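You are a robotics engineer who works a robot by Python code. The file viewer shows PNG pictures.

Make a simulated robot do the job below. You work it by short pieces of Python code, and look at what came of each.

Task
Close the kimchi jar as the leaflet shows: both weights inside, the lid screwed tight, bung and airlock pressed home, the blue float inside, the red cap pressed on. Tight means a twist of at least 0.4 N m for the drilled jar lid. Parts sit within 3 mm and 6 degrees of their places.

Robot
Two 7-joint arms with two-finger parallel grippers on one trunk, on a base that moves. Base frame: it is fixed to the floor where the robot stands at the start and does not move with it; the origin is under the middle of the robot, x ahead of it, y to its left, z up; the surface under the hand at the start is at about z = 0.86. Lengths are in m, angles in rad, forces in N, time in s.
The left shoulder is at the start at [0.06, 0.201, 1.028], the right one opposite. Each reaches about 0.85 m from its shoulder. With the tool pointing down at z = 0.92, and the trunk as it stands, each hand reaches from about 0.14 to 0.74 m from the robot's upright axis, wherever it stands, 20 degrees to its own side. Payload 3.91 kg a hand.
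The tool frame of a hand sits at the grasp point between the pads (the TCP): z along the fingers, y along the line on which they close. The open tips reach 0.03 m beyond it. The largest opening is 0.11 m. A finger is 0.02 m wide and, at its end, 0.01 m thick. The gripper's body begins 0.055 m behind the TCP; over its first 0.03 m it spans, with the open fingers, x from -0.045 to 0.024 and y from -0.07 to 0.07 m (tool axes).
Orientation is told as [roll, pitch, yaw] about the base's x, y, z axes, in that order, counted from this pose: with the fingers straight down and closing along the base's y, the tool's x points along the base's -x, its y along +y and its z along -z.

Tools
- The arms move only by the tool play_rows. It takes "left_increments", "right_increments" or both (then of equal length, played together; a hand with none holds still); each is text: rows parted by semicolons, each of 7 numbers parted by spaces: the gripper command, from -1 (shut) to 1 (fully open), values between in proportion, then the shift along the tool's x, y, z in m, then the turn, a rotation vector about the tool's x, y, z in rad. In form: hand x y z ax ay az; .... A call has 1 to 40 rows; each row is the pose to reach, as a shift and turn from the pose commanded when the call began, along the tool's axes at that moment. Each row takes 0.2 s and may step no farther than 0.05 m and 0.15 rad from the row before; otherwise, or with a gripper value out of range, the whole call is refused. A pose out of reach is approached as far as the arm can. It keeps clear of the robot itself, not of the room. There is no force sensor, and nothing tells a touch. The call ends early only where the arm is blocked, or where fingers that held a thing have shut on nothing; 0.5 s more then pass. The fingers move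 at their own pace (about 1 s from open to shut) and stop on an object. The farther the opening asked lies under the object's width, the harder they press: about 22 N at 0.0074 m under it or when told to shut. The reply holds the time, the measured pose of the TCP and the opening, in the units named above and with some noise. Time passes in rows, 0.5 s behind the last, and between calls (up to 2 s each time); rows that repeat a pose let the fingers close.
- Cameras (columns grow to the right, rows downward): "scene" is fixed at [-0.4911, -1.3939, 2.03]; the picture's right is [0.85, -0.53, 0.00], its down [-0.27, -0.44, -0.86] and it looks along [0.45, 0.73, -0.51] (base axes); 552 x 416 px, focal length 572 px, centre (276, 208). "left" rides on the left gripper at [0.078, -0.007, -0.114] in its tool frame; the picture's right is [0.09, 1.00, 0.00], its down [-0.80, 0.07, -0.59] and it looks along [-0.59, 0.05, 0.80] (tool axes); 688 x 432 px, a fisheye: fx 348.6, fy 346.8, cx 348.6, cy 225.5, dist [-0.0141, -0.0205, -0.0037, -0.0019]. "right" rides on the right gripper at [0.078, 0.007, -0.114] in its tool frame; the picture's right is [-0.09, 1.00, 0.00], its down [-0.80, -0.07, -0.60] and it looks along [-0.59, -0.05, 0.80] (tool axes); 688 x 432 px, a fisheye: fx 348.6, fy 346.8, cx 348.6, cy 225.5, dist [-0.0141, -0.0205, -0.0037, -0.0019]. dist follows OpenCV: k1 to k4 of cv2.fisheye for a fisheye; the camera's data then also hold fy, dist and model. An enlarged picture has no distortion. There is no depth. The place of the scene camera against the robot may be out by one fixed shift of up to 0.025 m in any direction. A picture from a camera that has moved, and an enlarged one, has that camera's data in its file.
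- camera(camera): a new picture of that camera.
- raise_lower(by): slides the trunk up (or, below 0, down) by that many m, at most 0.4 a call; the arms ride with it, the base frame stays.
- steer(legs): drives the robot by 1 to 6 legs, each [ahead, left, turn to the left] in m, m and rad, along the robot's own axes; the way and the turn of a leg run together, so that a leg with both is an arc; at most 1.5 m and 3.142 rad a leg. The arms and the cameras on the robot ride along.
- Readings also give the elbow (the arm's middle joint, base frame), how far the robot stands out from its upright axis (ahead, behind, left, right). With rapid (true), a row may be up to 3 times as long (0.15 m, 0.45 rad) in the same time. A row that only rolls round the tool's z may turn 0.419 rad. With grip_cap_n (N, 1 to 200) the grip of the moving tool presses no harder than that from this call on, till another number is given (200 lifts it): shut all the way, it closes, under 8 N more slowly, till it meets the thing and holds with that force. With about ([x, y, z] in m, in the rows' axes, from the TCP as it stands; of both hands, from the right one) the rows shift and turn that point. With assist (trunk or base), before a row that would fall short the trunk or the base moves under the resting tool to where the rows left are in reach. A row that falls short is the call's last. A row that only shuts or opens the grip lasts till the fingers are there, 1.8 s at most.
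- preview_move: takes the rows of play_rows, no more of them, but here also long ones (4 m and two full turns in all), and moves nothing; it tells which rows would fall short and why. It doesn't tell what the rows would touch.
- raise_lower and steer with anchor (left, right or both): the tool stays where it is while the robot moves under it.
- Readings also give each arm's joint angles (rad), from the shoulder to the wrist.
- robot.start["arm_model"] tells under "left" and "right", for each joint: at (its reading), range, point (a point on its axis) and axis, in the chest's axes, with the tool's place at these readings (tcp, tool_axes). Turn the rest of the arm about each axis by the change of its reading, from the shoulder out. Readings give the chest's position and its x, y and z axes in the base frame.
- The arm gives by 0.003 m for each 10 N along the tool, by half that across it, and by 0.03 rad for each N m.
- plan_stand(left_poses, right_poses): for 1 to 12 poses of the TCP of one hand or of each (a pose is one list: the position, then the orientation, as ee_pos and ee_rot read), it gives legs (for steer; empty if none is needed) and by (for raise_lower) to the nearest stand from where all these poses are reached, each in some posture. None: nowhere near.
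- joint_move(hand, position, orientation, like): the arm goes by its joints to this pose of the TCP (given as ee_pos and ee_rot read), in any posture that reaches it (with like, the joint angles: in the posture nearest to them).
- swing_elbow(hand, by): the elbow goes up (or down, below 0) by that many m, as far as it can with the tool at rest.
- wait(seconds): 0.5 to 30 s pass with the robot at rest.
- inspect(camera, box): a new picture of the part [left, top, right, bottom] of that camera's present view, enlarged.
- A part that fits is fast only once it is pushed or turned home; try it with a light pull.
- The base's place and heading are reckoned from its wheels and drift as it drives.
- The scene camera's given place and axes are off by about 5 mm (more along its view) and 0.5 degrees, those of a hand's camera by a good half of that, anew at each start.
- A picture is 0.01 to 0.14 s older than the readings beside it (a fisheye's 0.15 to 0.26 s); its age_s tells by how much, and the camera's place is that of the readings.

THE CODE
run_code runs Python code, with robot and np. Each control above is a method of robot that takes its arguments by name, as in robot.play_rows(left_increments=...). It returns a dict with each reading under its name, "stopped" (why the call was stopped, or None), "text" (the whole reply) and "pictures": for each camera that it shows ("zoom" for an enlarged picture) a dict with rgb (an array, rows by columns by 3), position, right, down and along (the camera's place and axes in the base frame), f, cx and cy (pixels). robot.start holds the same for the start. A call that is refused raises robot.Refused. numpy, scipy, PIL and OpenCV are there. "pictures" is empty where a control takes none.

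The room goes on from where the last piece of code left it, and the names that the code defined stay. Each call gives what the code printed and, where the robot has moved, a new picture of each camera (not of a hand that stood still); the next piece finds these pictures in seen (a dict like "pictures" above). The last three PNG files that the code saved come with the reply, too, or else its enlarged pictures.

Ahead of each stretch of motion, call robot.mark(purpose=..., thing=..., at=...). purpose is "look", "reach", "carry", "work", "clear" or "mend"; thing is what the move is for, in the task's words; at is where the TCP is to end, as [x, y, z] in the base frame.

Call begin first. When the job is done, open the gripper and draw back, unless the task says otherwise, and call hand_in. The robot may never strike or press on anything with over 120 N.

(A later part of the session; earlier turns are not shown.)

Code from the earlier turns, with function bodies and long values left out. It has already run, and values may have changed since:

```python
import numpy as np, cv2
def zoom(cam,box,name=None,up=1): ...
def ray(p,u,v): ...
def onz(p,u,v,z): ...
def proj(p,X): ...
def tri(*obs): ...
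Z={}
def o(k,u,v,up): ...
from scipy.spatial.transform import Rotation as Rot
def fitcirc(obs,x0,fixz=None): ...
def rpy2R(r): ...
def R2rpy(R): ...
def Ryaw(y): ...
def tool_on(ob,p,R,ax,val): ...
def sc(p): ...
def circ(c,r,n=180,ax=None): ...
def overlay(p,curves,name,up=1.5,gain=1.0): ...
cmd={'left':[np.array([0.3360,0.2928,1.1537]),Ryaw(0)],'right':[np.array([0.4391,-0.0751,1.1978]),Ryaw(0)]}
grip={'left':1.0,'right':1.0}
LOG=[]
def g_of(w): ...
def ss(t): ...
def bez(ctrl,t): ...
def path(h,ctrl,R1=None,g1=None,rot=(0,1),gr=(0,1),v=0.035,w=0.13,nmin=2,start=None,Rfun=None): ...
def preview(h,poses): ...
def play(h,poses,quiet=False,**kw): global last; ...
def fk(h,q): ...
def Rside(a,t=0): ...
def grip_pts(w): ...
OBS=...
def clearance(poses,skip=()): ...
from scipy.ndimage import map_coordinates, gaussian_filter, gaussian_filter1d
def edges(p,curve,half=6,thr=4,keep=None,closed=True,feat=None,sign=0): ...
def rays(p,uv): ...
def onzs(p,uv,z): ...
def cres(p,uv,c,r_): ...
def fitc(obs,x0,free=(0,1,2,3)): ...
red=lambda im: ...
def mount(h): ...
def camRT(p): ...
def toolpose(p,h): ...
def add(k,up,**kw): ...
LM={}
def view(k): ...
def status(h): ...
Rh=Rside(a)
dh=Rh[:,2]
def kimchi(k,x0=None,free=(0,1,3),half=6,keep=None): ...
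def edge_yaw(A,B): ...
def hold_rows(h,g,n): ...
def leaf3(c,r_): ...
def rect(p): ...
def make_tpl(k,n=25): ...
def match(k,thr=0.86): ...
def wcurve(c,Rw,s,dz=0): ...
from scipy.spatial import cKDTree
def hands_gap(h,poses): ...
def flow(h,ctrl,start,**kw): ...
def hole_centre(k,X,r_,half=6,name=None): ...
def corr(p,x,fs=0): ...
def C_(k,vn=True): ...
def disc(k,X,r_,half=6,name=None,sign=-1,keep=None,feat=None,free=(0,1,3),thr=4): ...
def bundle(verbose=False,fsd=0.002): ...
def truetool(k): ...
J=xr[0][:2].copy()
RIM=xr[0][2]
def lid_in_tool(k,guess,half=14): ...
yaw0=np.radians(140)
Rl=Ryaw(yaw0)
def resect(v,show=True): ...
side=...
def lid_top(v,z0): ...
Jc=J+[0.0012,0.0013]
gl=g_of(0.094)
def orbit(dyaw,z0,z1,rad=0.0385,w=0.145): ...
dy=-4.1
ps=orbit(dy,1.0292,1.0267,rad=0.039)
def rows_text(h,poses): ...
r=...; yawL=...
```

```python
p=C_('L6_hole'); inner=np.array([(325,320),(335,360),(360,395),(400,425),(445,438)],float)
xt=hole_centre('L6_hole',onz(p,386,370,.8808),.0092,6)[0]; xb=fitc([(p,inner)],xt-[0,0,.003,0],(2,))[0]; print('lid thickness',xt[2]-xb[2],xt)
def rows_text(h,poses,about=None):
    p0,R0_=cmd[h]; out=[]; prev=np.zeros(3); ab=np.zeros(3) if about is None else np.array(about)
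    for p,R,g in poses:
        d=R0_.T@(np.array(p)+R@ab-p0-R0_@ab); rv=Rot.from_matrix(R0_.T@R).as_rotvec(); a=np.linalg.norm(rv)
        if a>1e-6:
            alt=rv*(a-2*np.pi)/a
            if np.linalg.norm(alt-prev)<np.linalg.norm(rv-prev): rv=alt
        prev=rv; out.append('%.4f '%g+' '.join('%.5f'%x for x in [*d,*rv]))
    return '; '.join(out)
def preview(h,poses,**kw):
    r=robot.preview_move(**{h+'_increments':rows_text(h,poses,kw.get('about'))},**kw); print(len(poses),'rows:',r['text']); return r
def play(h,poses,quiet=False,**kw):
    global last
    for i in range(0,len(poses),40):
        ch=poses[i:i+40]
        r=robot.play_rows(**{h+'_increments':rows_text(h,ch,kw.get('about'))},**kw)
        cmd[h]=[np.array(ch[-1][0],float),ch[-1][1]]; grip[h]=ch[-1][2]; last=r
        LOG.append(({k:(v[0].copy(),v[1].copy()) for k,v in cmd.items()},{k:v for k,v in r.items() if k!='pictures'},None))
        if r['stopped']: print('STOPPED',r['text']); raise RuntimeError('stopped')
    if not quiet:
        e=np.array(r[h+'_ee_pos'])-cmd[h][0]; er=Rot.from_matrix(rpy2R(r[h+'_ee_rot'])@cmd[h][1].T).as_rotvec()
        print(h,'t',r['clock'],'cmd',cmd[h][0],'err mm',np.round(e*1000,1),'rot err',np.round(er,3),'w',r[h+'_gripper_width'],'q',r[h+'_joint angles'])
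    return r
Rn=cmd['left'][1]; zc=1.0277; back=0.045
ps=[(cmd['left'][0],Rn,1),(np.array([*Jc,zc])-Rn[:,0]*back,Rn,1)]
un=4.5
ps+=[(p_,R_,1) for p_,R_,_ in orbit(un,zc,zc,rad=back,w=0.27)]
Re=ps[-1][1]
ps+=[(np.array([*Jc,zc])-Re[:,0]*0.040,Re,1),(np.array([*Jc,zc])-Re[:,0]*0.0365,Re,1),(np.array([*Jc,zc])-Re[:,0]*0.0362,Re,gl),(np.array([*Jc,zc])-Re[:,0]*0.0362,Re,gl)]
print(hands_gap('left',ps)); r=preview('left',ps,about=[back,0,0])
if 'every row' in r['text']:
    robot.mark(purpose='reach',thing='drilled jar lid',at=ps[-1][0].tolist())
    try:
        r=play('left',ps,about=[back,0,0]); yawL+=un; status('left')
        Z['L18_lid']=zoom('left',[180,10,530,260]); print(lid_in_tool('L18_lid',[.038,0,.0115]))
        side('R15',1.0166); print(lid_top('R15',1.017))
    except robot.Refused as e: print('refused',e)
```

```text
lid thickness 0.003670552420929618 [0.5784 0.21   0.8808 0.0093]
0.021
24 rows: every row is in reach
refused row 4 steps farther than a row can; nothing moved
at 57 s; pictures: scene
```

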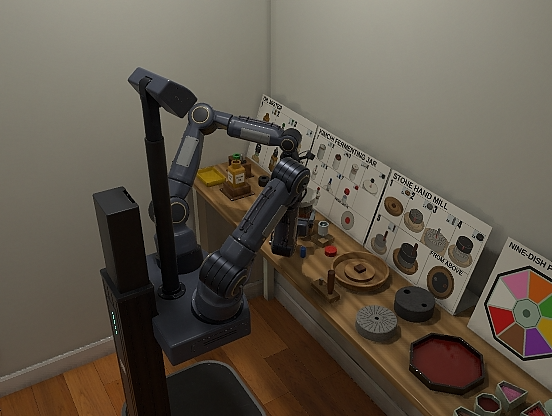

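```python
un=4.0
ps=[(cmd['left'][0],Rn,1),(np.array([*Jc,zc])-Rn[:,0]*0.043,Rn,1)]
ps+=[(p_,R_,1) for p_,R_,_ in orbit(un,zc,zc,rad=0.043,w=0.148)]
Re=ps[-1][1]
ps+=[(np.array([*Jc,zc])-Re[:,0]*0.039,Re,1),(np.array([*Jc,zc])-Re[:,0]*0.0368,Re,1),(np.array([*Jc,zc])-Re[:,0]*0.0365,Re,gl),(np.array([*Jc,zc])-Re[:,0]*0.0365,Re,gl)]
print(hands_gap('left',ps)); r=preview('left',ps)
if 'every row' in r['text']:
    robot.mark(purpose='reach',thing='drilled jar lid',at=ps[-1][0].tolist())
    r=play('left',ps); yawL+=un; status('left'); print(r['right_gripper_width'])
    Z['L18_lid']=zoom('left',[180,10,530,260]); print(lid_in_tool('L18_lid',[.038,0,.0115]))
    side('R15',1.0166); print(lid_top('R15',1.017))
```

```text
0.022
35 rows: every row is in reach
left t 65.0 cmd [0.5392 0.1118 1.0277] err mm [ 0.2 -0.1  0.1] rot err [-0.001  0.001 -0.005] w 0.1082 q [-0.365, 0.661, -0.082, 1.246, -0.288, 1.351, 1.147]
left tool by camera [0.5376 0.1096 1.0294] minus cmd mm [-1.6 -2.2  1.7] rot [-0.0009  0.0037 -0.0004]
0.1076
(array([0.0372, 0.0002, 0.0109]), 0.25, 131)
R15 n 11 rms 0.27 [ 0.3 -0.8 -0.2] [-0.   0.  -0.4]
(np.float64(0.3), np.float64(1.0166), np.float64(-0.001))
at 65 s; pictures: scene, right, left, b.png
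```

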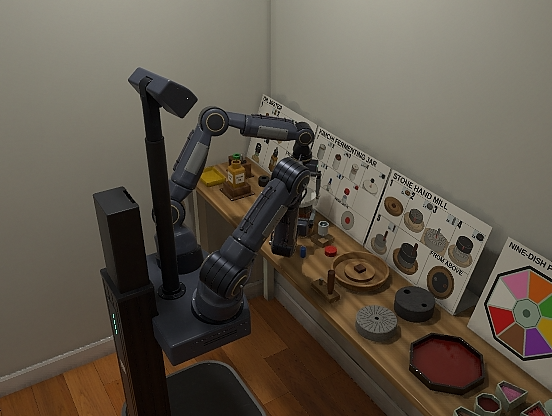

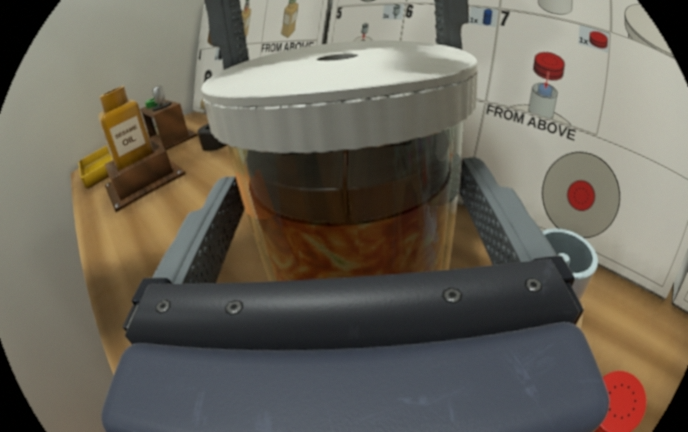

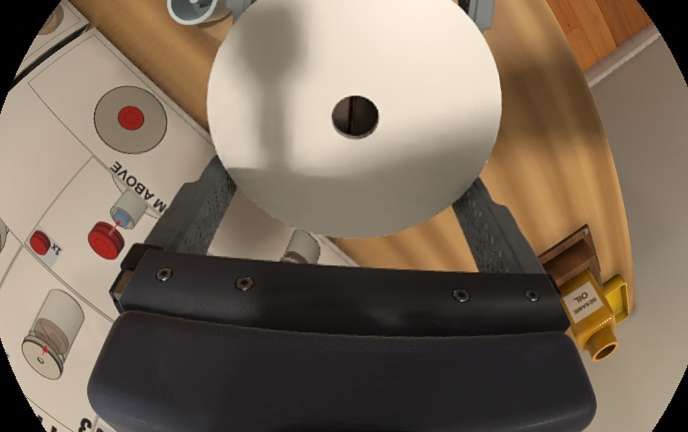

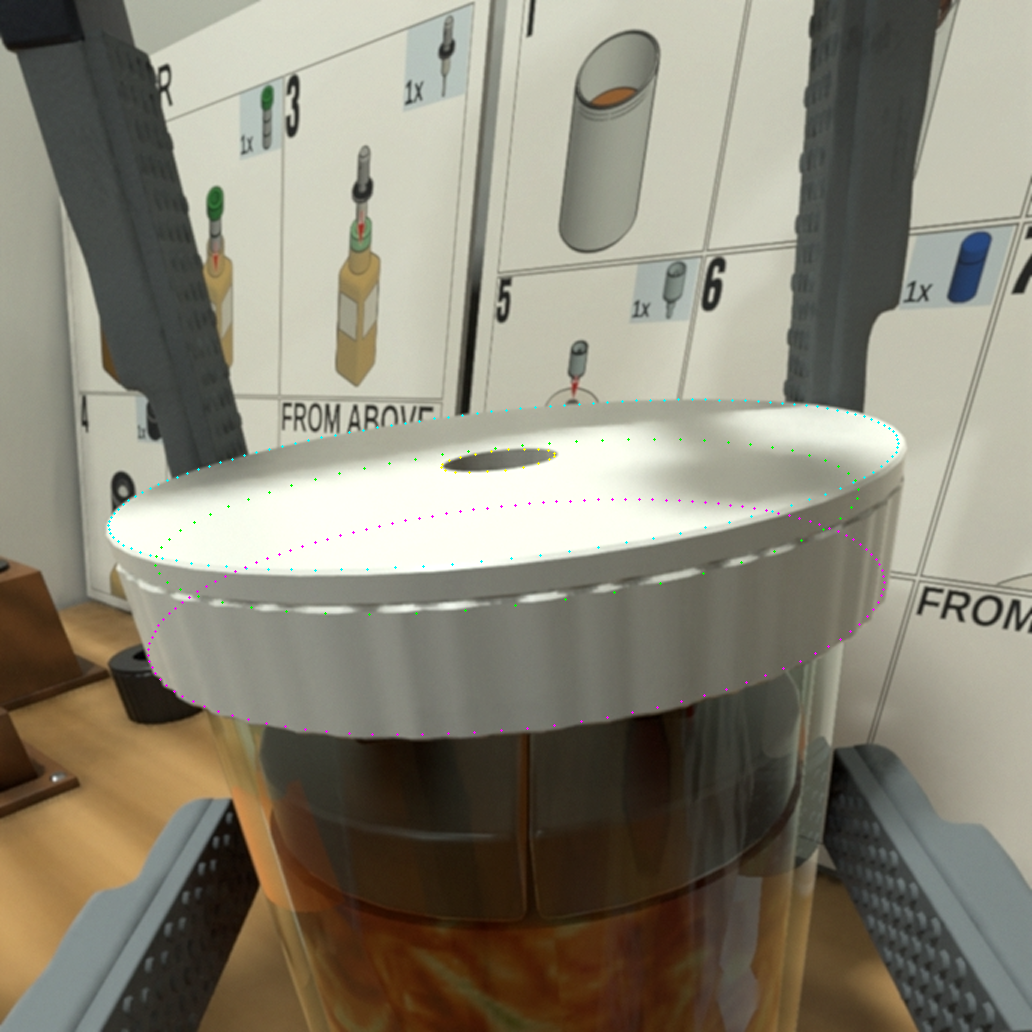

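```python
def jar_shift(v,ref='R15'):
    a=cv2.cvtColor(Z[ref+'_jar']['rgb'],cv2.COLOR_RGB2GRAY).astype(np.float32); b=cv2.cvtColor(Z[v+'_jar']['rgb'],cv2.COLOR_RGB2GRAY).astype(np.float32)
    hp=lambda im: gaussian_filter(im,1)-gaussian_filter(im,6)
    m=cv2.matchTemplate(hp(b)[605:688,200:500],hp(a)[622:676,315:390],cv2.TM_CCOEFF_NORMED); i,j=np.unravel_index(m.argmax(),m.shape); return j-115,i-17,round(float(m.max()),2)
nv=16
def turn(dy,w=0.145,rad=0.036):
    global yawL,zc,nv
    ps=orbit(-dy,zc,zc-dy*0.005/(2*np.pi),rad=rad,w=w)
    r=robot.preview_move(left_increments=rows_text('left',ps))
    assert 'every row' in r['text'],r['text']
    robot.mark(purpose='work',thing='drilled jar lid',at=ps[-1][0].tolist())
    r=play('left',ps); yawL-=dy; zc=ps[-1][0][2]; t,R=status('left')
    v='R%d'%nv; Z['L%d_lid'%(nv+10)]=zoom('left',[180,10,530,260]); print(lid_in_tool('L%d_lid'%(nv+10),[.038,0,.011]))
    side(v,1.0145); print('top',lid_top(v,1.015),'jar shift',jar_shift(v),'right w',r['right_gripper_width'],'yaw',yawL); nv+=1
    return Rot.from_matrix(R@cmd['left'][1].T).as_rotvec()[2]
turn(2.1)
```

```text
left t 68.6 cmd [0.5217 0.0514 1.026 ] err mm [ 0.7 -5.5  2.3] rot err [-0.009 -0.006  0.015] w 0.1037 q [-0.229, 0.719, 0.358, 1.262, -0.541, 1.4, -0.641]
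left tool by camera [0.5225 0.0462 1.0272] minus cmd mm [ 0.8 -5.2  1.2] rot [-0.0047 -0.006   0.0168]
(array([ 0.0414, -0.0003,  0.0107]), 0.24, 119)
R16 n 11 rms 0.15 [ 0.4 -0.1  0.1] [-0.1 -0.1 -0. ]
top (np.float64(0.113), np.float64(1.0144), np.float64(-0.0018)) jar shift (np.int64(0), np.int64(0), 0.98) right w 0.1075 yaw -1.327335374002835
at 69 s; pictures: scene, right, left, b.png
```

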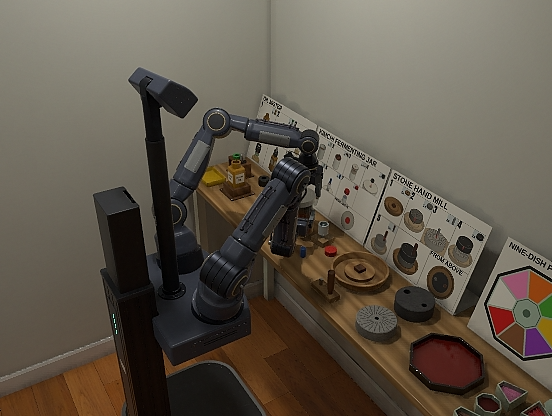

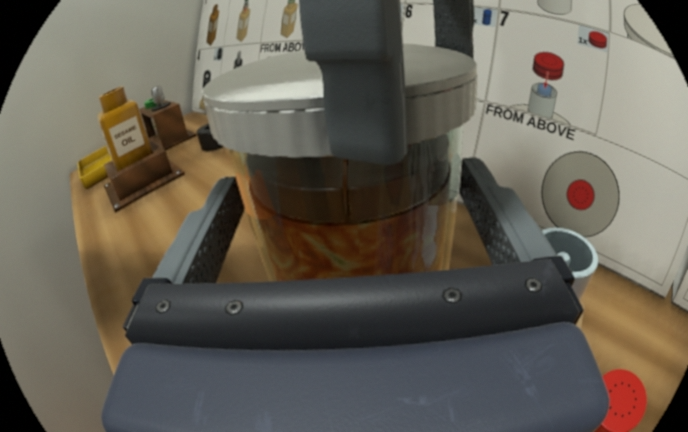

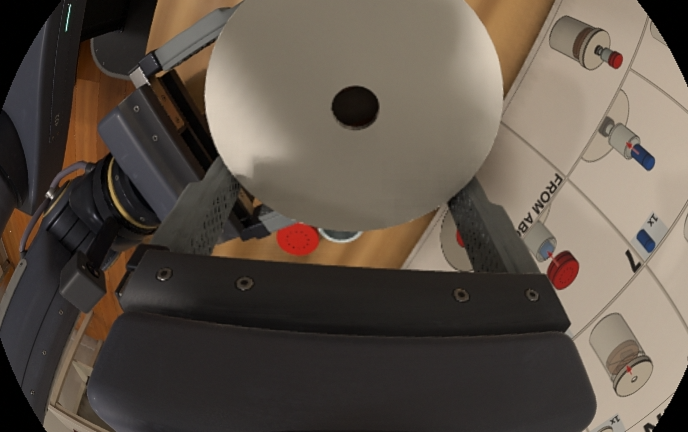

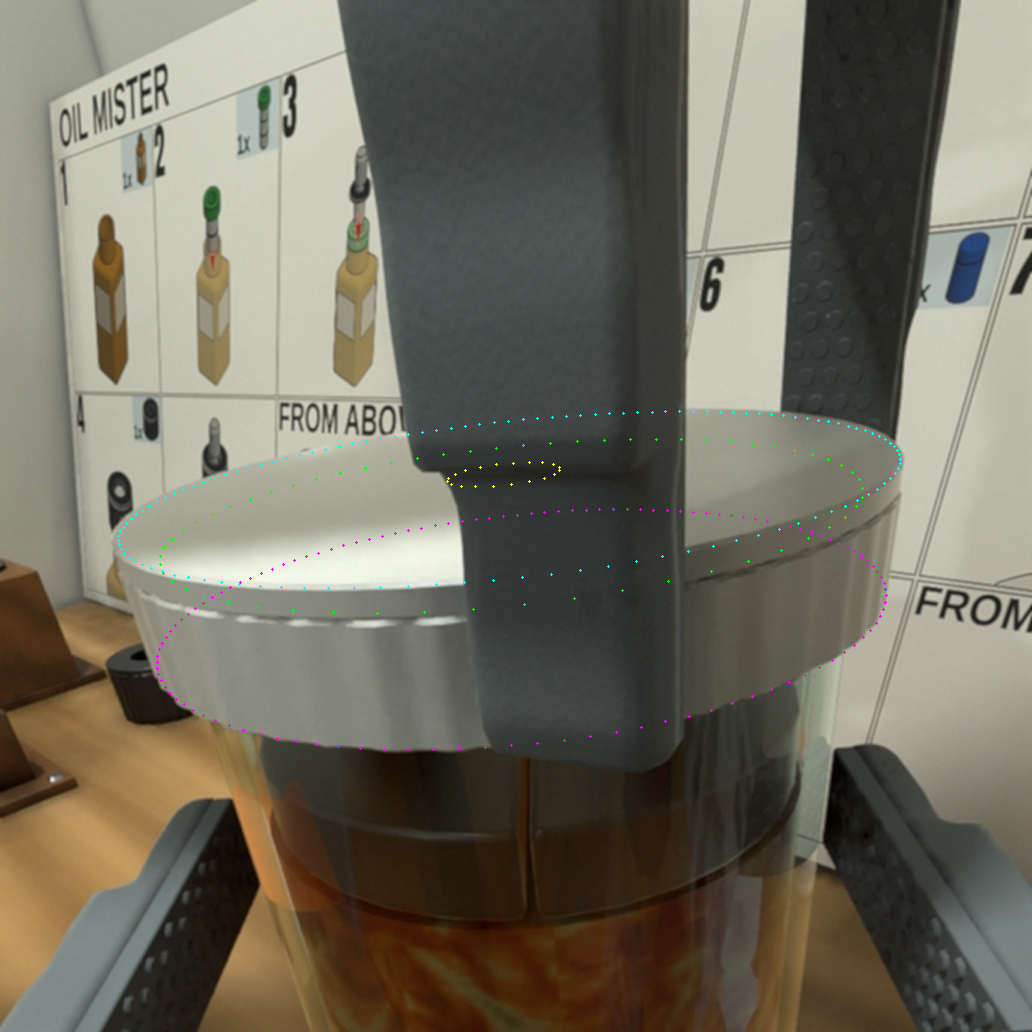

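```python
def lid_phase(k,guess):
    c,_,_=lid_in_tool(k,guess)
    p=C_(k,False); t,R=toolpose(Z[k],'left'); M=np.diag([1,-1,-1.])@R.T
    q=dict(p); q['position']=M@(p['position']-t)
    for a in('right','down','along'): q[a]=M@p[a]
    c=c*[1,-1,-1]; e=edges(q,circ(c,.06,900),half=3,keep=lambda X,uv:not(-.018<X[0]<.018),sign=-1,feat=lambda im:im[...,2],thr=2)
    X=onzs(q,e,c[2])-c; rr_=np.hypot(X[:,0],X[:,1]); th=np.arctan2(X[:,1],X[:,0]); rr_=rr_-gaussian_filter1d(rr_,14)
    A={n:np.mean(rr_*np.exp(1j*n*th)) for n in range(24,70)}; n=max(A,key=lambda n:abs(A[n]))
    return n,round(float(np.angle(A[n])/n),4),round(abs(A[n])*1000,3)
Z['L27_lid']=zoom('left',[180,10,530,260],'a.png')
for k in ['L11','L14','L15','L16','L17','L18','L26','L27']: print(k,lid_phase(k+'_lid',[.039,0,.011]))
status('left');status('right')
for l in LOG[-8:]:
    r=l[1]; print(r['clock'],np.round((np.array(r['right_ee_pos'])-cmd['right'][0])*1000,1),np.round(Rot.from_matrix(rpy2R(r['right_ee_rot'])@cmd['right'][1].T).as_rotvec(),4),'left yaw err',np.round(Rot.from_matrix(rpy2R(r['left_ee_rot'])@l[0]['left'][1].T).as_rotvec()[2],4))
```

```text
L11 (48, -0.0091, np.float64(0.021))
L14 (48, -0.0132, np.float64(0.027))
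L15 (48, -0.0051, np.float64(0.033))
L16 (48, -0.0086, np.float64(0.026))
L17 (48, -0.0081, np.float64(0.022))
L18 (41, -0.0134, np.float64(0.017))
L26 (48, -0.0554, np.float64(0.026))
L27 (48, -0.055, np.float64(0.027))
left tool by camera [0.5225 0.0462 1.0272] minus cmd mm [ 0.8 -5.2  1.2] rot [-0.0047 -0.006   0.0168]
right tool by camera [0.4808 0.0554 0.958 ] minus cmd mm [-2.6 -1.2  1. ] rot [-0.0036  0.0012 -0.0071]
40.8 [-2.5 -2.  -0.1] [-0.0022  0.0017  0.0002] left yaw err 0.0011
41.7 [-2.5 -2.  -0.1] [-0.0022  0.0017  0.0002] left yaw err 0.0011
45.3 [-2.4 -2.  -0.1] [-0.0031  0.0022  0.0002] left yaw err 0.0005
47.6 [-2.5 -2.  -0.1] [-0.0023  0.0015  0.0012] left yaw err -0.0025
50.5 [-2.5 -2.  -0.1] [-0.0039  0.0027 -0.0018] left yaw err 0.0083
56.9 [-2.5 -2.1 -0.1] [-0.0023  0.0016 -0.0018] left yaw err 0.0011
65.0 [-2.4 -2.  -0.1] [-0.0033  0.0019 -0.0018] left yaw err -0.0047
68.6 [-2.8 -2.3  0.9] [-0.0037  0.0008 -0.0058] left yaw err 0.0154
at 69 s; pictures: a.png
```

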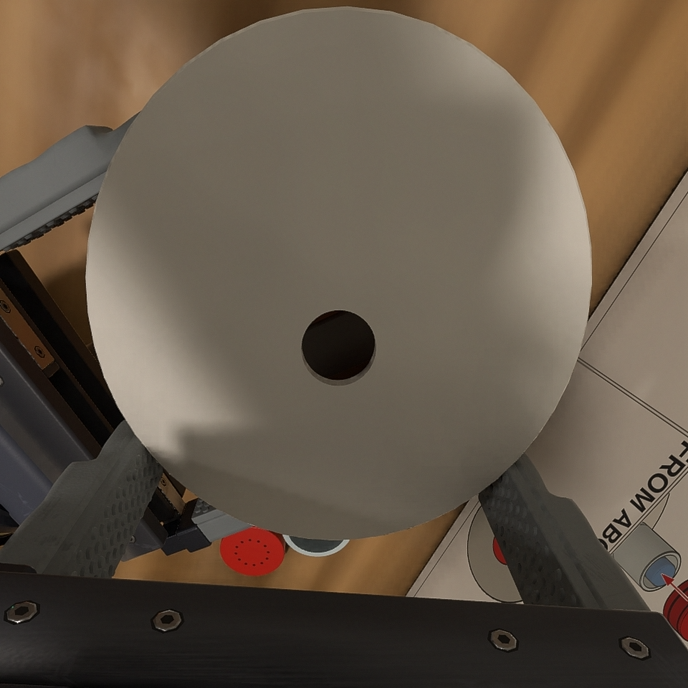

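```python
turn(0.12,w=0.04,rad=0.037)
print(lid_phase('L%d_lid'%(nv+9),[.041,0,.011])); status('right')
```

```text
left t 69.6 cmd [0.5176 0.0496 1.0259] err mm [ 0.5 -4.4  2.2] rot err [-0.007 -0.008  0.024] w 0.1035 q [-0.22, 0.716, 0.38, 1.278, -0.553, 1.4, -0.737]
left tool by camera [0.517  0.0439 1.0267] minus cmd mm [-0.6 -5.7  0.8] rot [-0.0065 -0.0052  0.0231]
(array([ 0.0418, -0.0004,  0.0107]), 0.25, 109)
R17 n 11 rms 0.17 [ 0.2 -0.3  0.2] [-0.1 -0.1 -0.1]
top (np.float64(0.075), np.float64(1.013), np.float64(0.0012)) jar shift (np.int64(0), np.int64(0), 0.98) right w 0.1074 yaw -1.4473353740028352
(48, -0.0383, np.float64(0.029))
right tool by camera [0.4805 0.0553 0.9579] minus cmd mm [-2.9 -1.3  0.9] rot [-0.0025  0.002  -0.0094]
at 70 s; pictures: scene, right, left, b.png
```

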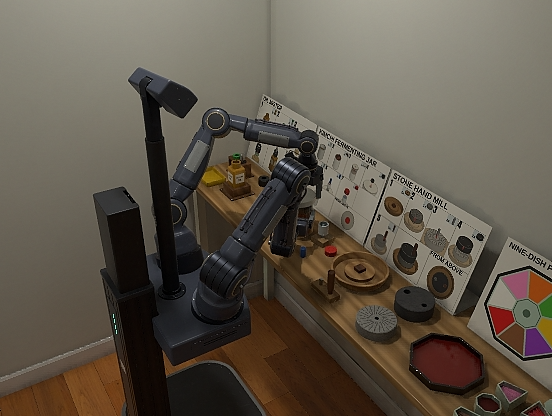

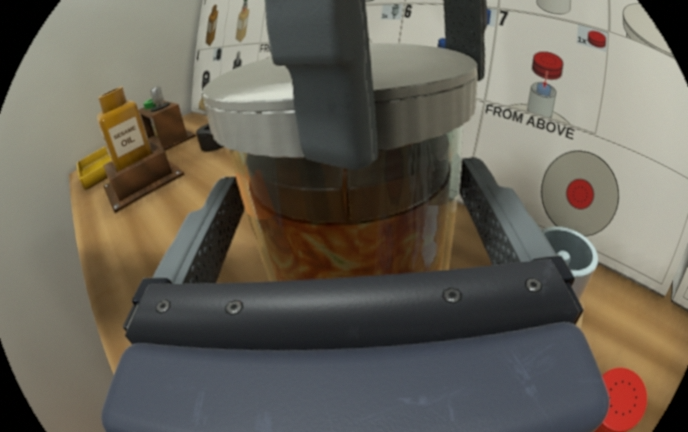

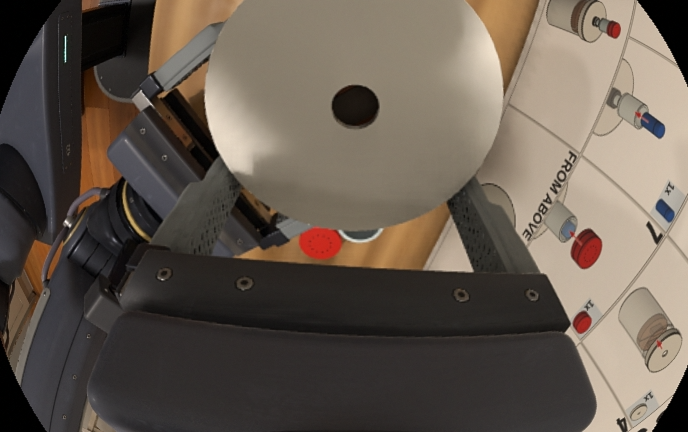

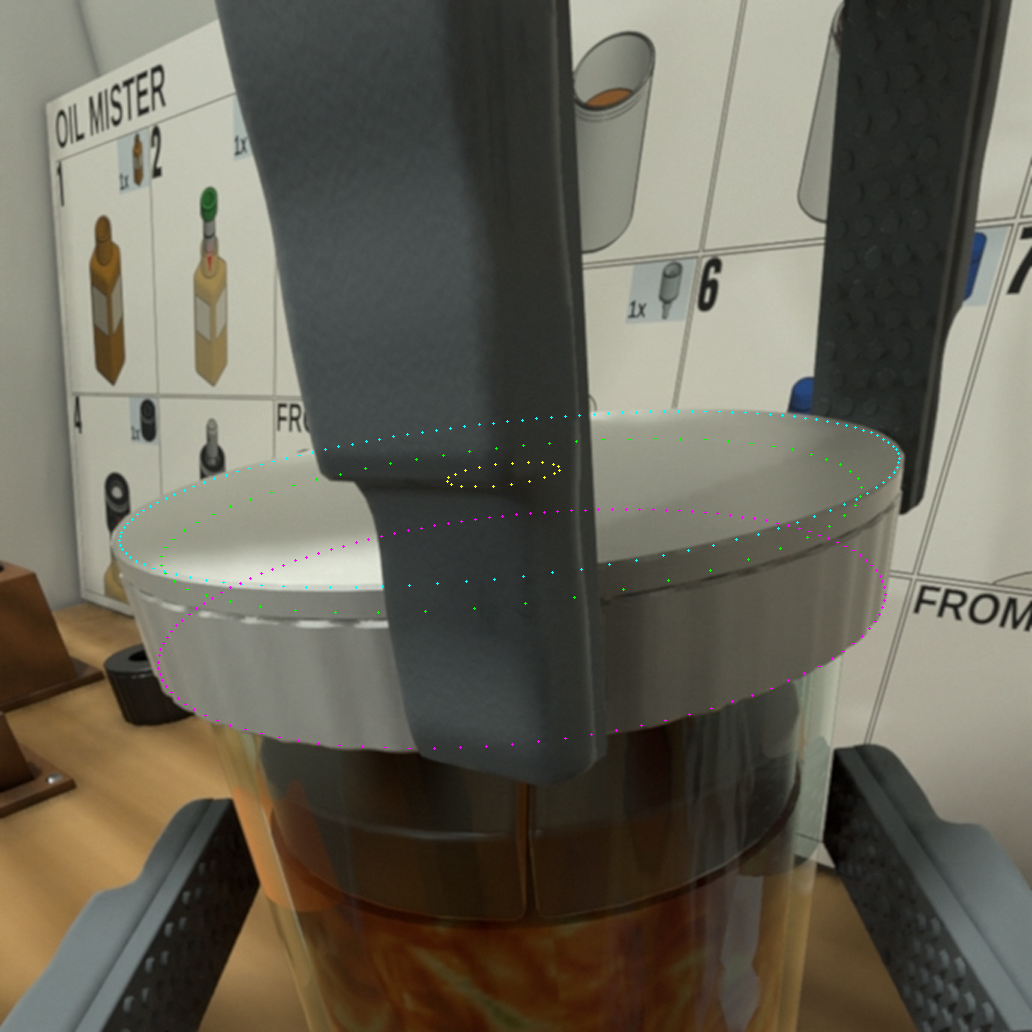

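```python
def axis_pt(p,u,v,c):
    """signed lateral distance of a pixel's ray from an upright axis, and the height at which it passes"""
    oo,d=ray(p,u,v); h=d[:2]/np.linalg.norm(d[:2]); s=((np.array(c[:2])-oo[:2])@h)/np.linalg.norm(d[:2]); X=oo+s*d
    return round(float((X[:2]-c[:2])@[h[1],-h[0]]),4),round(float(X[2]),4)
def front_z(p,u,v,c,r_):
    oo,d=ray(p,u,v); a=d[:2]@d[:2]; b=2*d[:2]@(oo[:2]-c[:2]); cc_=(oo[:2]-c[:2])@(oo[:2]-c[:2])-r_**2
    return round(float((oo+d*(-b-np.sqrt(max(b*b-4*a*cc_,0)))/2/a)[2]),4)
p=C_('S_small')
B,A_,Fl,Cp=LM['bung'],LM['airtop'],LM['float'],LM['cap']; print(B,A_,Fl,Cp,LM['airpin'])
print('bung',[axis_pt(p,u/2,v/2,B) for u,v in[(103,560),(229,560)]],front_z(p,165/2,594/2,B,.015),front_z(p,165/2,630/2,B,.015),front_z(p,165/2,640/2,B,.009))
print('air',[axis_pt(p,u/2,v/2,A_) for u,v in[(735,150),(894,152),(749,148),(880,148),(730,285),(887,290),(768,345),(841,345),(795,172),(831,172)]],front_z(p,808/2,327/2,A_,.019),front_z(p,805/2,367/2,A_,.009))
print('float',[axis_pt(p,u/2,v/2,Fl) for u,v in[(448,530),(539,530)]],front_z(p,491/2,680/2,Fl,.0105))
print('cap',[axis_pt(p,u/2,v/2,Cp) for u,v in[(832,548),(1025,550),(829,605),(1021,610)]],front_z(p,925/2,667/2,Cp,.022),front_z(p,927/2,620/2,Cp,.022))
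Rn=cmd['left'][1]; Rr=Ryaw(yawL+0.015)
rel=[(np.array([*Jc,zc+.0005])-Rr[:,0]*0.0415,Rr,gl),(np.array([*Jc,zc+.0005])-Rr[:,0]*0.0415,Rr,1),(np.array([*Jc,zc+.001])-Rr[:,0]*0.043,Rr,1)]
aL=np.radians(-60); RhL=Rside(aL); dL=RhL[:,2]; holdL=np.array([*Jc,0.972])-dL*0.049
p0=rel[-1][0]
psL=path('left',[p0+[0,0,0.09],p0+[0,0,0.09],p0+[-0.03,0.1,0.09],holdL-dL*0.12+[0,0,0.16],holdL-dL*0.14+[0,0,0.04],holdL-dL*0.10,holdL-dL*0.05,holdL],RhL,rot=(0.15,0.75),v=0.035,w=0.145,start=rel[-1])
OBS['jar']=(*J,.0555,RIM); OBS['lid']=(*J,.061,1.015)
for q in psL: c=clearance([q]); print(np.round(q[0],3),c['jar'],c['lid'],c['oil'],hands_gap('left',[q]))
r=preview('left',rel+psL)
```

```text
[ 0.3814 -0.0129  0.8781] [ 0.5455 -0.0247  0.9373] [ 0.435  -0.0619  0.8964] [ 0.5268 -0.099   0.8804] [ 0.5458 -0.0243  0.9337]
bung [(-0.0137, 0.8772), (0.0141, 0.8777)] 0.8789 0.8692 0.8621
air [(-0.0175, 0.9357), (0.0181, 0.9376), (-0.0144, 0.9364), (0.0149, 0.9384), (-0.0171, 0.8992), (0.0185, 0.9004), (-0.0077, 0.8834), (0.0088, 0.8846), (-0.0038, 0.9306), (0.0043, 0.9312)] 0.9016 0.884
float [(-0.0098, 0.895), (0.0101, 0.8959)] 0.8626
cap [(-0.0212, 0.8775), (0.0212, 0.8808), (-0.0211, 0.862), (0.0213, 0.8645)] 0.8627 0.8754
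[0.519 0.044 1.039] 0.0069 0.0014 0.2885 0.031
[0.519 0.045 1.062] 0.0225 0.0168 0.2967 0.053
[0.514 0.057 1.093] 0.053 0.0482 0.3004 0.061
[0.506 0.078 1.104] 0.0594 0.0543 0.2877 0.073
[0.5   0.092 1.107] 0.0566 0.0507 0.2769 0.088
[0.495 0.104 1.107] 0.053 0.0468 0.2669 0.093
[0.49  0.115 1.107] 0.0504 0.0441 0.2575 0.089
[0.485 0.125 1.105] 0.0495 0.0427 0.2486 0.087
[0.48  0.135 1.103] 0.0509 0.0438 0.2402 0.087
[0.476 0.144 1.1  ] 0.0543 0.0471 0.2272 0.09
[0.472 0.153 1.097] 0.0589 0.0518 0.2127 0.094
[0.468 0.161 1.094] 0.0642 0.0573 0.1967 0.098
[0.464 0.169 1.089] 0.0695 0.0628 0.1818 0.103
[0.46  0.176 1.085] 0.0744 0.0679 0.1681 0.108
[0.457 0.182 1.08 ] 0.0787 0.0724 0.1554 0.113
[0.453 0.189 1.074] 0.076 0.071 0.1414 0.117
[0.451 0.194 1.068] 0.0704 0.0646 0.1266 0.112
[0.448 0.199 1.061] 0.0657 0.0591 0.1132 0.106
[0.446 0.203 1.053] 0.0622 0.0551 0.1017 0.099
[0.444 0.207 1.044] 0.0606 0.0534 0.0924 0.092
[0.443 0.209 1.034] 0.0611 0.0543 0.0824 0.084
[0.442 0.209 1.022] 0.0635 0.0577 0.0612 0.076
[0.446 0.203 1.001] 0.0623 0.0568 0.0429 0.06
[0.459 0.18  0.979] 0.0393 0.0338 0.0415 0.029
[0.474 0.155 0.973] 0.0172 0.0117 0.0493 0.005
[0.484 0.137 0.972] 0.0054 -0.0001 0.0591 0.006
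[0.489 0.129 0.972] 0.0013 -0.0042 0.065 0.006
30 rows: every row is in reach
at 70 s; pictures: scene
```

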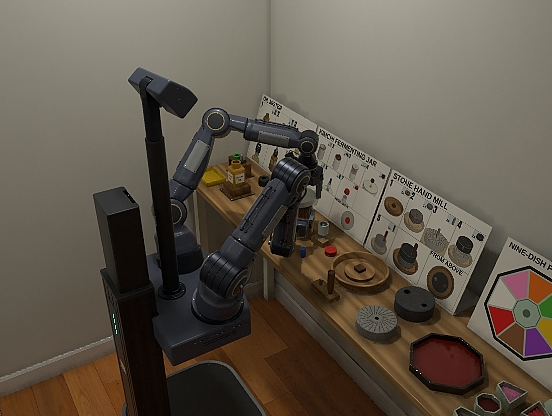

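```python
def play2(pl_,pr_,go=True):
    n=max(len(pl_),len(pr_)); pl_=pl_+[pl_[-1]]*(n-len(pl_)); pr_=pr_+[pr_[-1]]*(n-len(pr_)); assert n<=40
    gaps=[cKDTree(grip_pts((a[2]+1)*.055)@a[1].T+a[0]).query(grip_pts((b[2]+1)*.055)@b[1].T+b[0])[0].min() for a,b in zip(pl_,pr_)]
    print('gaps',np.round(gaps,3))
    kw=dict(left_increments=rows_text('left',pl_),right_increments=rows_text('right',pr_))
    r=robot.preview_move(**kw); print(r['text'])
    if not go or 'every row' not in r['text'] or min(gaps)<0.02: return None
    r=robot.play_rows(**kw)
    for h,q in(('left',pl_[-1]),('right',pr_[-1])): cmd[h]=[np.array(q[0]),q[1]]; grip[h]=q[2]
    LOG.append(({k:(v[0].copy(),v[1].copy()) for k,v in cmd.items()},{k:v for k,v in r.items() if k!='pictures'},None))
    print(r['text']); return r
Rr70=Ryaw(np.radians(-70)); preB=np.array([B[0]+.001,B[1]+.001,0.945])
q0=cmd['right'][0]; st=(q0,Rh,1)
psR=path('right',[q0-dh*0.06,q0-dh*0.1+[0,0,0.015],preB+[0,0,0.07],preB+[0,0,0.035],preB],Rr70,g1=g_of(0.05),rot=(0.18,0.92),gr=(0.35,0.8),w=0.14,start=st)
for q in psR: c=clearance([q]); print(np.round(q[0],3),{k:c[k] for k in('jar','lid','float','bung','air','handle')})
holdL=np.array([*Jc,0.972])-dL*0.052
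psL=path('left',[p0+[0,0,0.09],p0+[0,0,0.07],p0+[-0.03,0.1,0.07],holdL-dL*0.11+[0,0,0.14],holdL-dL*0.12+[0,0,0.04],holdL-dL*0.09,holdL-dL*0.05,holdL],RhL,rot=(0.15,0.75),v=0.035,w=0.145,start=rel[-1])
print(clearance(psL[2:-2]))
RR_=[(q0,Rh,grip['right'])]*2+[st]*2+psR
play2(psL,RR_,go=False)
```

```text
[0.475 0.049 0.957] {'jar': 0.0035, 'lid': -0.002, 'float': 0.0182, 'bung': 0.0362, 'air': 0.018, 'handle': 0.1318}
[0.459 0.033 0.959] {'jar': 0.0147, 'lid': 0.0092, 'float': 0.0204, 'bung': 0.0384, 'air': 0.0236, 'handle': 0.124}
[0.436 0.013 0.967] {'jar': 0.0333, 'lid': 0.0278, 'float': 0.0319, 'bung': 0.0477, 'air': 0.0347, 'handle': 0.1159}
[0.426 0.005 0.972] {'jar': 0.0377, 'lid': 0.0322, 'float': 0.0466, 'bung': 0.0576, 'air': 0.0446, 'handle': 0.1135}
[0.419 0.001 0.976] {'jar': 0.0383, 'lid': 0.0328, 'float': 0.0599, 'bung': 0.069, 'air': 0.0529, 'handle': 0.1127}
[ 0.413 -0.002  0.979] {'jar': 0.0382, 'lid': 0.0327, 'float': 0.0723, 'bung': 0.0804, 'air': 0.0604, 'handle': 0.1225}
[ 0.408 -0.004  0.981] {'jar': 0.0384, 'lid': 0.0329, 'float': 0.0838, 'bung': 0.079, 'air': 0.0669, 'handle': 0.1369}
[ 0.404 -0.006  0.983] {'jar': 0.0379, 'lid': 0.0324, 'float': 0.0895, 'bung': 0.0755, 'air': 0.0727, 'handle': 0.1526}
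[ 0.401 -0.008  0.984] {'jar': 0.0384, 'lid': 0.0329, 'float': 0.0882, 'bung': 0.0729, 'air': 0.0781, 'handle': 0.1662}
[ 0.397 -0.009  0.985] {'jar': 0.04, 'lid': 0.0345, 'float': 0.0866, 'bung': 0.0714, 'air': 0.0832, 'handle': 0.18}
[ 0.394 -0.01   0.986] {'jar': 0.0426, 'lid': 0.0371, 'float': 0.0846, 'bung': 0.0709, 'air': 0.0881, 'handle': 0.1913}
[ 0.392 -0.011  0.985] {'jar': 0.0464, 'lid': 0.0409, 'float': 0.0822, 'bung': 0.071, 'air': 0.0928, 'handle': 0.1999}
[ 0.389 -0.011  0.984] {'jar': 0.0511, 'lid': 0.0456, 'float': 0.0793, 'bung': 0.0712, 'air': 0.0975, 'handle': 0.2063}
[ 0.387 -0.012  0.981] {'jar': 0.0568, 'lid': 0.0513, 'float': 0.0757, 'bung': 0.0707, 'air': 0.1022, 'handle': 0.2086}
[ 0.385 -0.012  0.977] {'jar': 0.0477, 'lid': 0.0405, 'float': 0.0712, 'bung': 0.0684, 'air': 0.1073, 'handle': 0.2098}
[ 0.383 -0.012  0.97 ] {'jar': 0.0374, 'lid': 0.0305, 'float': 0.0647, 'bung': 0.0634, 'air': 0.1099, 'handle': 0.2107}
[ 0.382 -0.012  0.955] {'jar': 0.0322, 'lid': 0.0267, 'float': 0.0549, 'bung': 0.05, 'air': 0.0987, 'handle': 0.2084}
[ 0.382 -0.012  0.945] {'jar': 0.0323, 'lid': 0.0268, 'float': 0.0501, 'bung': 0.0406, 'air': 0.0917, 'handle': 0.2063}
{'jar': 0.0188, 'bung': 0.137, 'float': 0.1651, 'cap': 0.2153, 'air': 0.1402, 'handle': 0.3375, 'lid': 0.0133, 'oil': 0.0413, 'table': 0.068, 'leaf': 0.1211}
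gaps [0.031 0.053 0.062 0.073 0.084 0.077 0.086 0.105 0.126 0.138 0.121 0.108
 0.098 0.093 0.09  0.091 0.085 0.076 0.068 0.063 0.062 0.06  0.061 0.071
 0.066 0.05  0.043]
every row is in reach
at 70 s; pictures: scene
```

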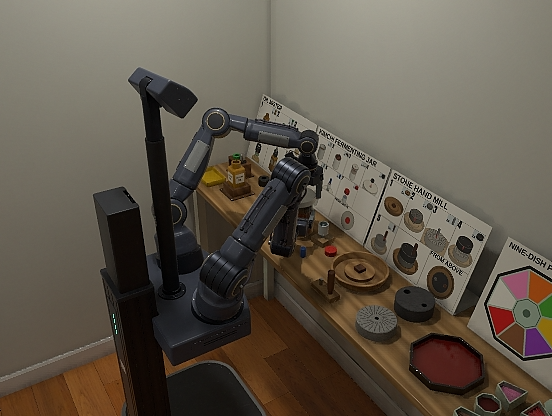

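```python
robot.mark(purpose='clear',thing='drilled jar lid',at=rel[-1][0].tolist())
gr_=grip['right']
kw=dict(left_increments=rows_text('left',rel),right_increments=rows_text('right',[(q0,Rh,gr_),(q0,Rh,gr_),st]))
r=robot.play_rows(**kw); print(r['stopped'],r['left_gripper_width'],r['right_gripper_width'])
cmd['left']=[rel[-1][0],rel[-1][1]]; grip['left']=1; grip['right']=1
if not r['stopped'] and r['left_gripper_width']>0.109 and r['right_gripper_width']>0.109:
    robot.mark(purpose='reach',thing='bung',at=[B[0],B[1],0.9])
    r=play2(psL,[st]*3+psR); status('left'); status('right')
    Z['L30_jar']=zoom('left',[195,0,505,200],'a.png',1.5); Z['R20_b']=zoom('right',[290,70,410,190],'b.png',1)
```

```text
None 0.11 0.11
gaps [0.031 0.053 0.062 0.084 0.082 0.083 0.098 0.116 0.135 0.124 0.107 0.093
 0.084 0.077 0.074 0.074 0.072 0.064 0.059 0.058 0.06  0.06  0.061 0.071
 0.066 0.05  0.043]
every row is in reach
clock: 80.0
left_ee_pos: [0.4861, 0.131, 0.9728]
left_ee_rot: [-0.233, 1.569, 1.86]
left_gripper_width: 0.11
left_joint angles: [-1.929, -1.164, -1.943, 2.032, -2.429, -0.367, -2.361]
left_elbow: [0.1672, 0.5197, 1.0524]
right_ee_pos: [0.38, -0.0123, 0.9465]
right_ee_rot: [0.001, 0.0, -1.221]
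right_gripper_width: 0.0492
right_joint angles: [-1.115, 0.672, -0.686, 1.859, 0.127, 0.911, 1.642]
right_elbow: [0.1498, -0.1145, 1.3452]
left joints allow a turn about the tool's z of: [0.873, -5.76]
right joints allow a turn about the tool's z of: [2.094, -5.76]
trunk travel left (down, up): [-0.472, 0.118]
robot x, y, heading: [-0.0033, -0.0016, -0.0]
stands out: [0.558, 0.287, 0.596, 0.294]
chest position: [0.0019, 0.0023, 1.0284]
chest axes: [[1.0, 0.0, -0.0016], [0.0, 1.0, -0.0012], [0.0016, 0.0012, 1.0]]
left tool by camera [0.4858 0.1298 0.973 ] minus cmd mm [-1.3 -1.5  1. ] rot [ 0.0012  0.0021 -0.0005]
right tool by camera [ 0.3811 -0.0119  0.9456] minus cmd mm [-1.3  0.   0.6] rot [ 0.0005 -0.0036 -0.0013]
at 80 s; pictures: scene, right, left, a.png, b.png
```

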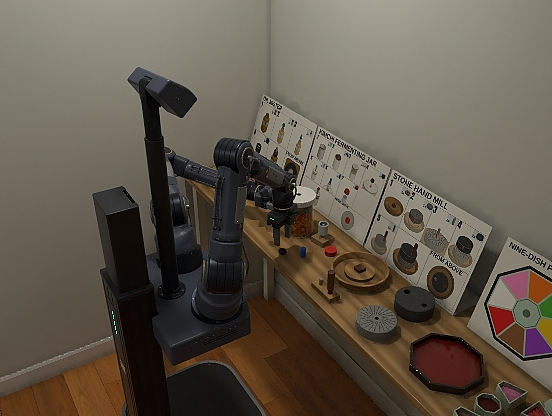

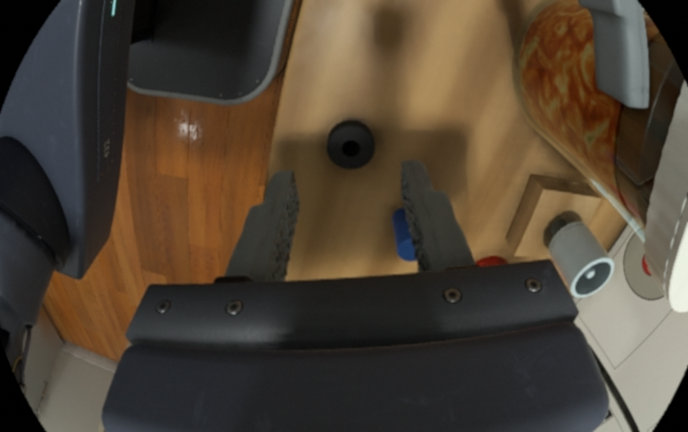

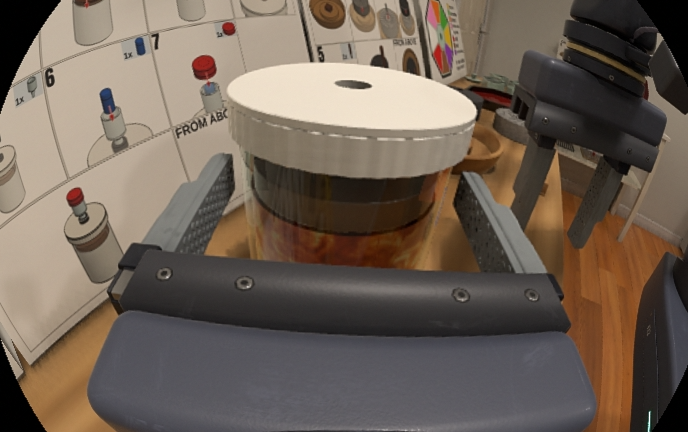

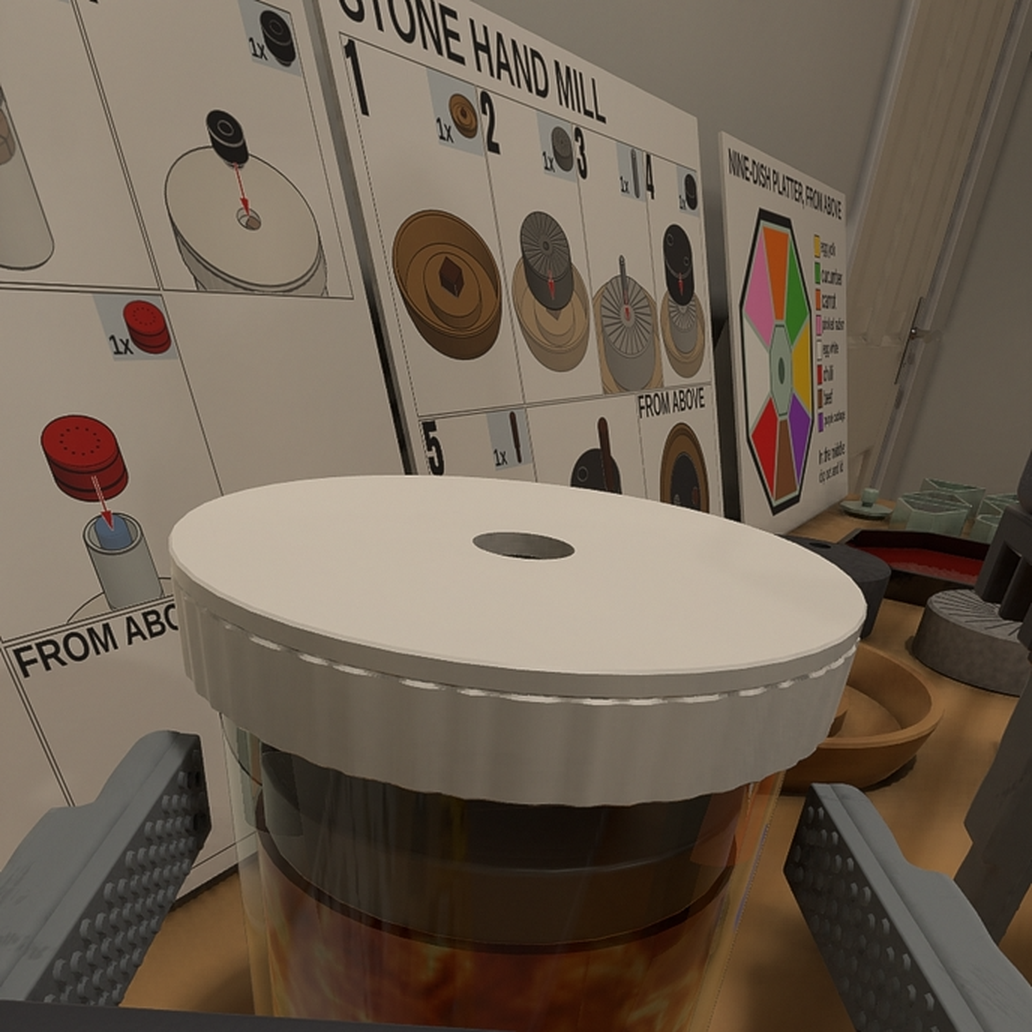

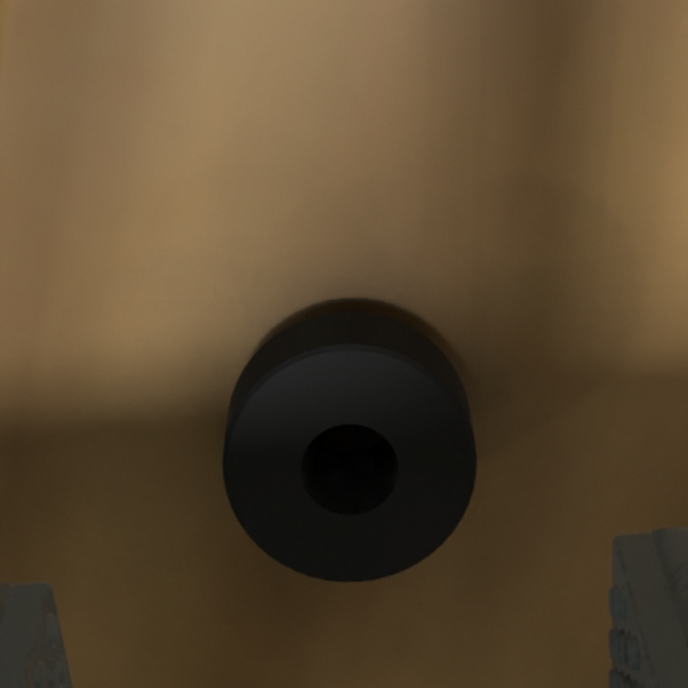

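```python
Z['L30_leaf']=zoom('left',[60,10,260,180]); print(match('L30_leaf'),match('L30_jar')); resect('L30')
xl=disc('L30_jar',[*J,1.0146],.06,6,sign=-1,keep=lambda X,uv:(X[:2]-J)@dL[:2]>-0.02,free=(0,1,2)); print('lid',xl)
print('hole',onz(C_('L30_jar'),523.5/1.5,545/1.5,xl[0][2]))
tl,Rl_=truetool('L30_jar'); locL=Rl_.T@(xl[0][:3]-tl); print('jar in left tool',locL)
Z['R20_air']=zoom('right',[530,200,630,305],'a.png')
t,R=truetool('R20_b'); p=C_('R20_b'); Xb=onz(p,349.5,471,B[2]); print('bung',Xb,R.T@(Xb-t))
print(disc('R20_b',Xb,.014,8,sign=1,keep=lambda X,uv:uv[1]>460))
Z['S5_b']=zoom('scene',[250,215,320,267]); overlay(C_('S5_b'),[circ(B,.014,40),circ(B-[0,0,.01],.014,40),circ(B-[0,0,.0165],.009,30),grip_pts(.0492)[:72]@R.T+t],'b.png',2,1.4)
Z['S5_oil']=zoom('scene',[160,130,290,228],'c.png',1.5)
```

```text
9 6
L30 n 15 rms 0.41 [-0.5 -0.6  0.7] [ 0.1 -0.4 -0.8]
lid (array([0.5107, 0.0856, 1.0152, 0.06  ]), 0.09, 55)
hole [0.5109 0.0856 1.0152]
jar in left tool [ 0.0416 -0.0004  0.0504]
bung [ 0.3823 -0.0107  0.8781] [0.0008 0.0013 0.0675]
(array([ 0.3823, -0.0104,  0.8781,  0.014 ]), 0.01, 47)
at 80 s; pictures: a.png, b.png, c.png
```

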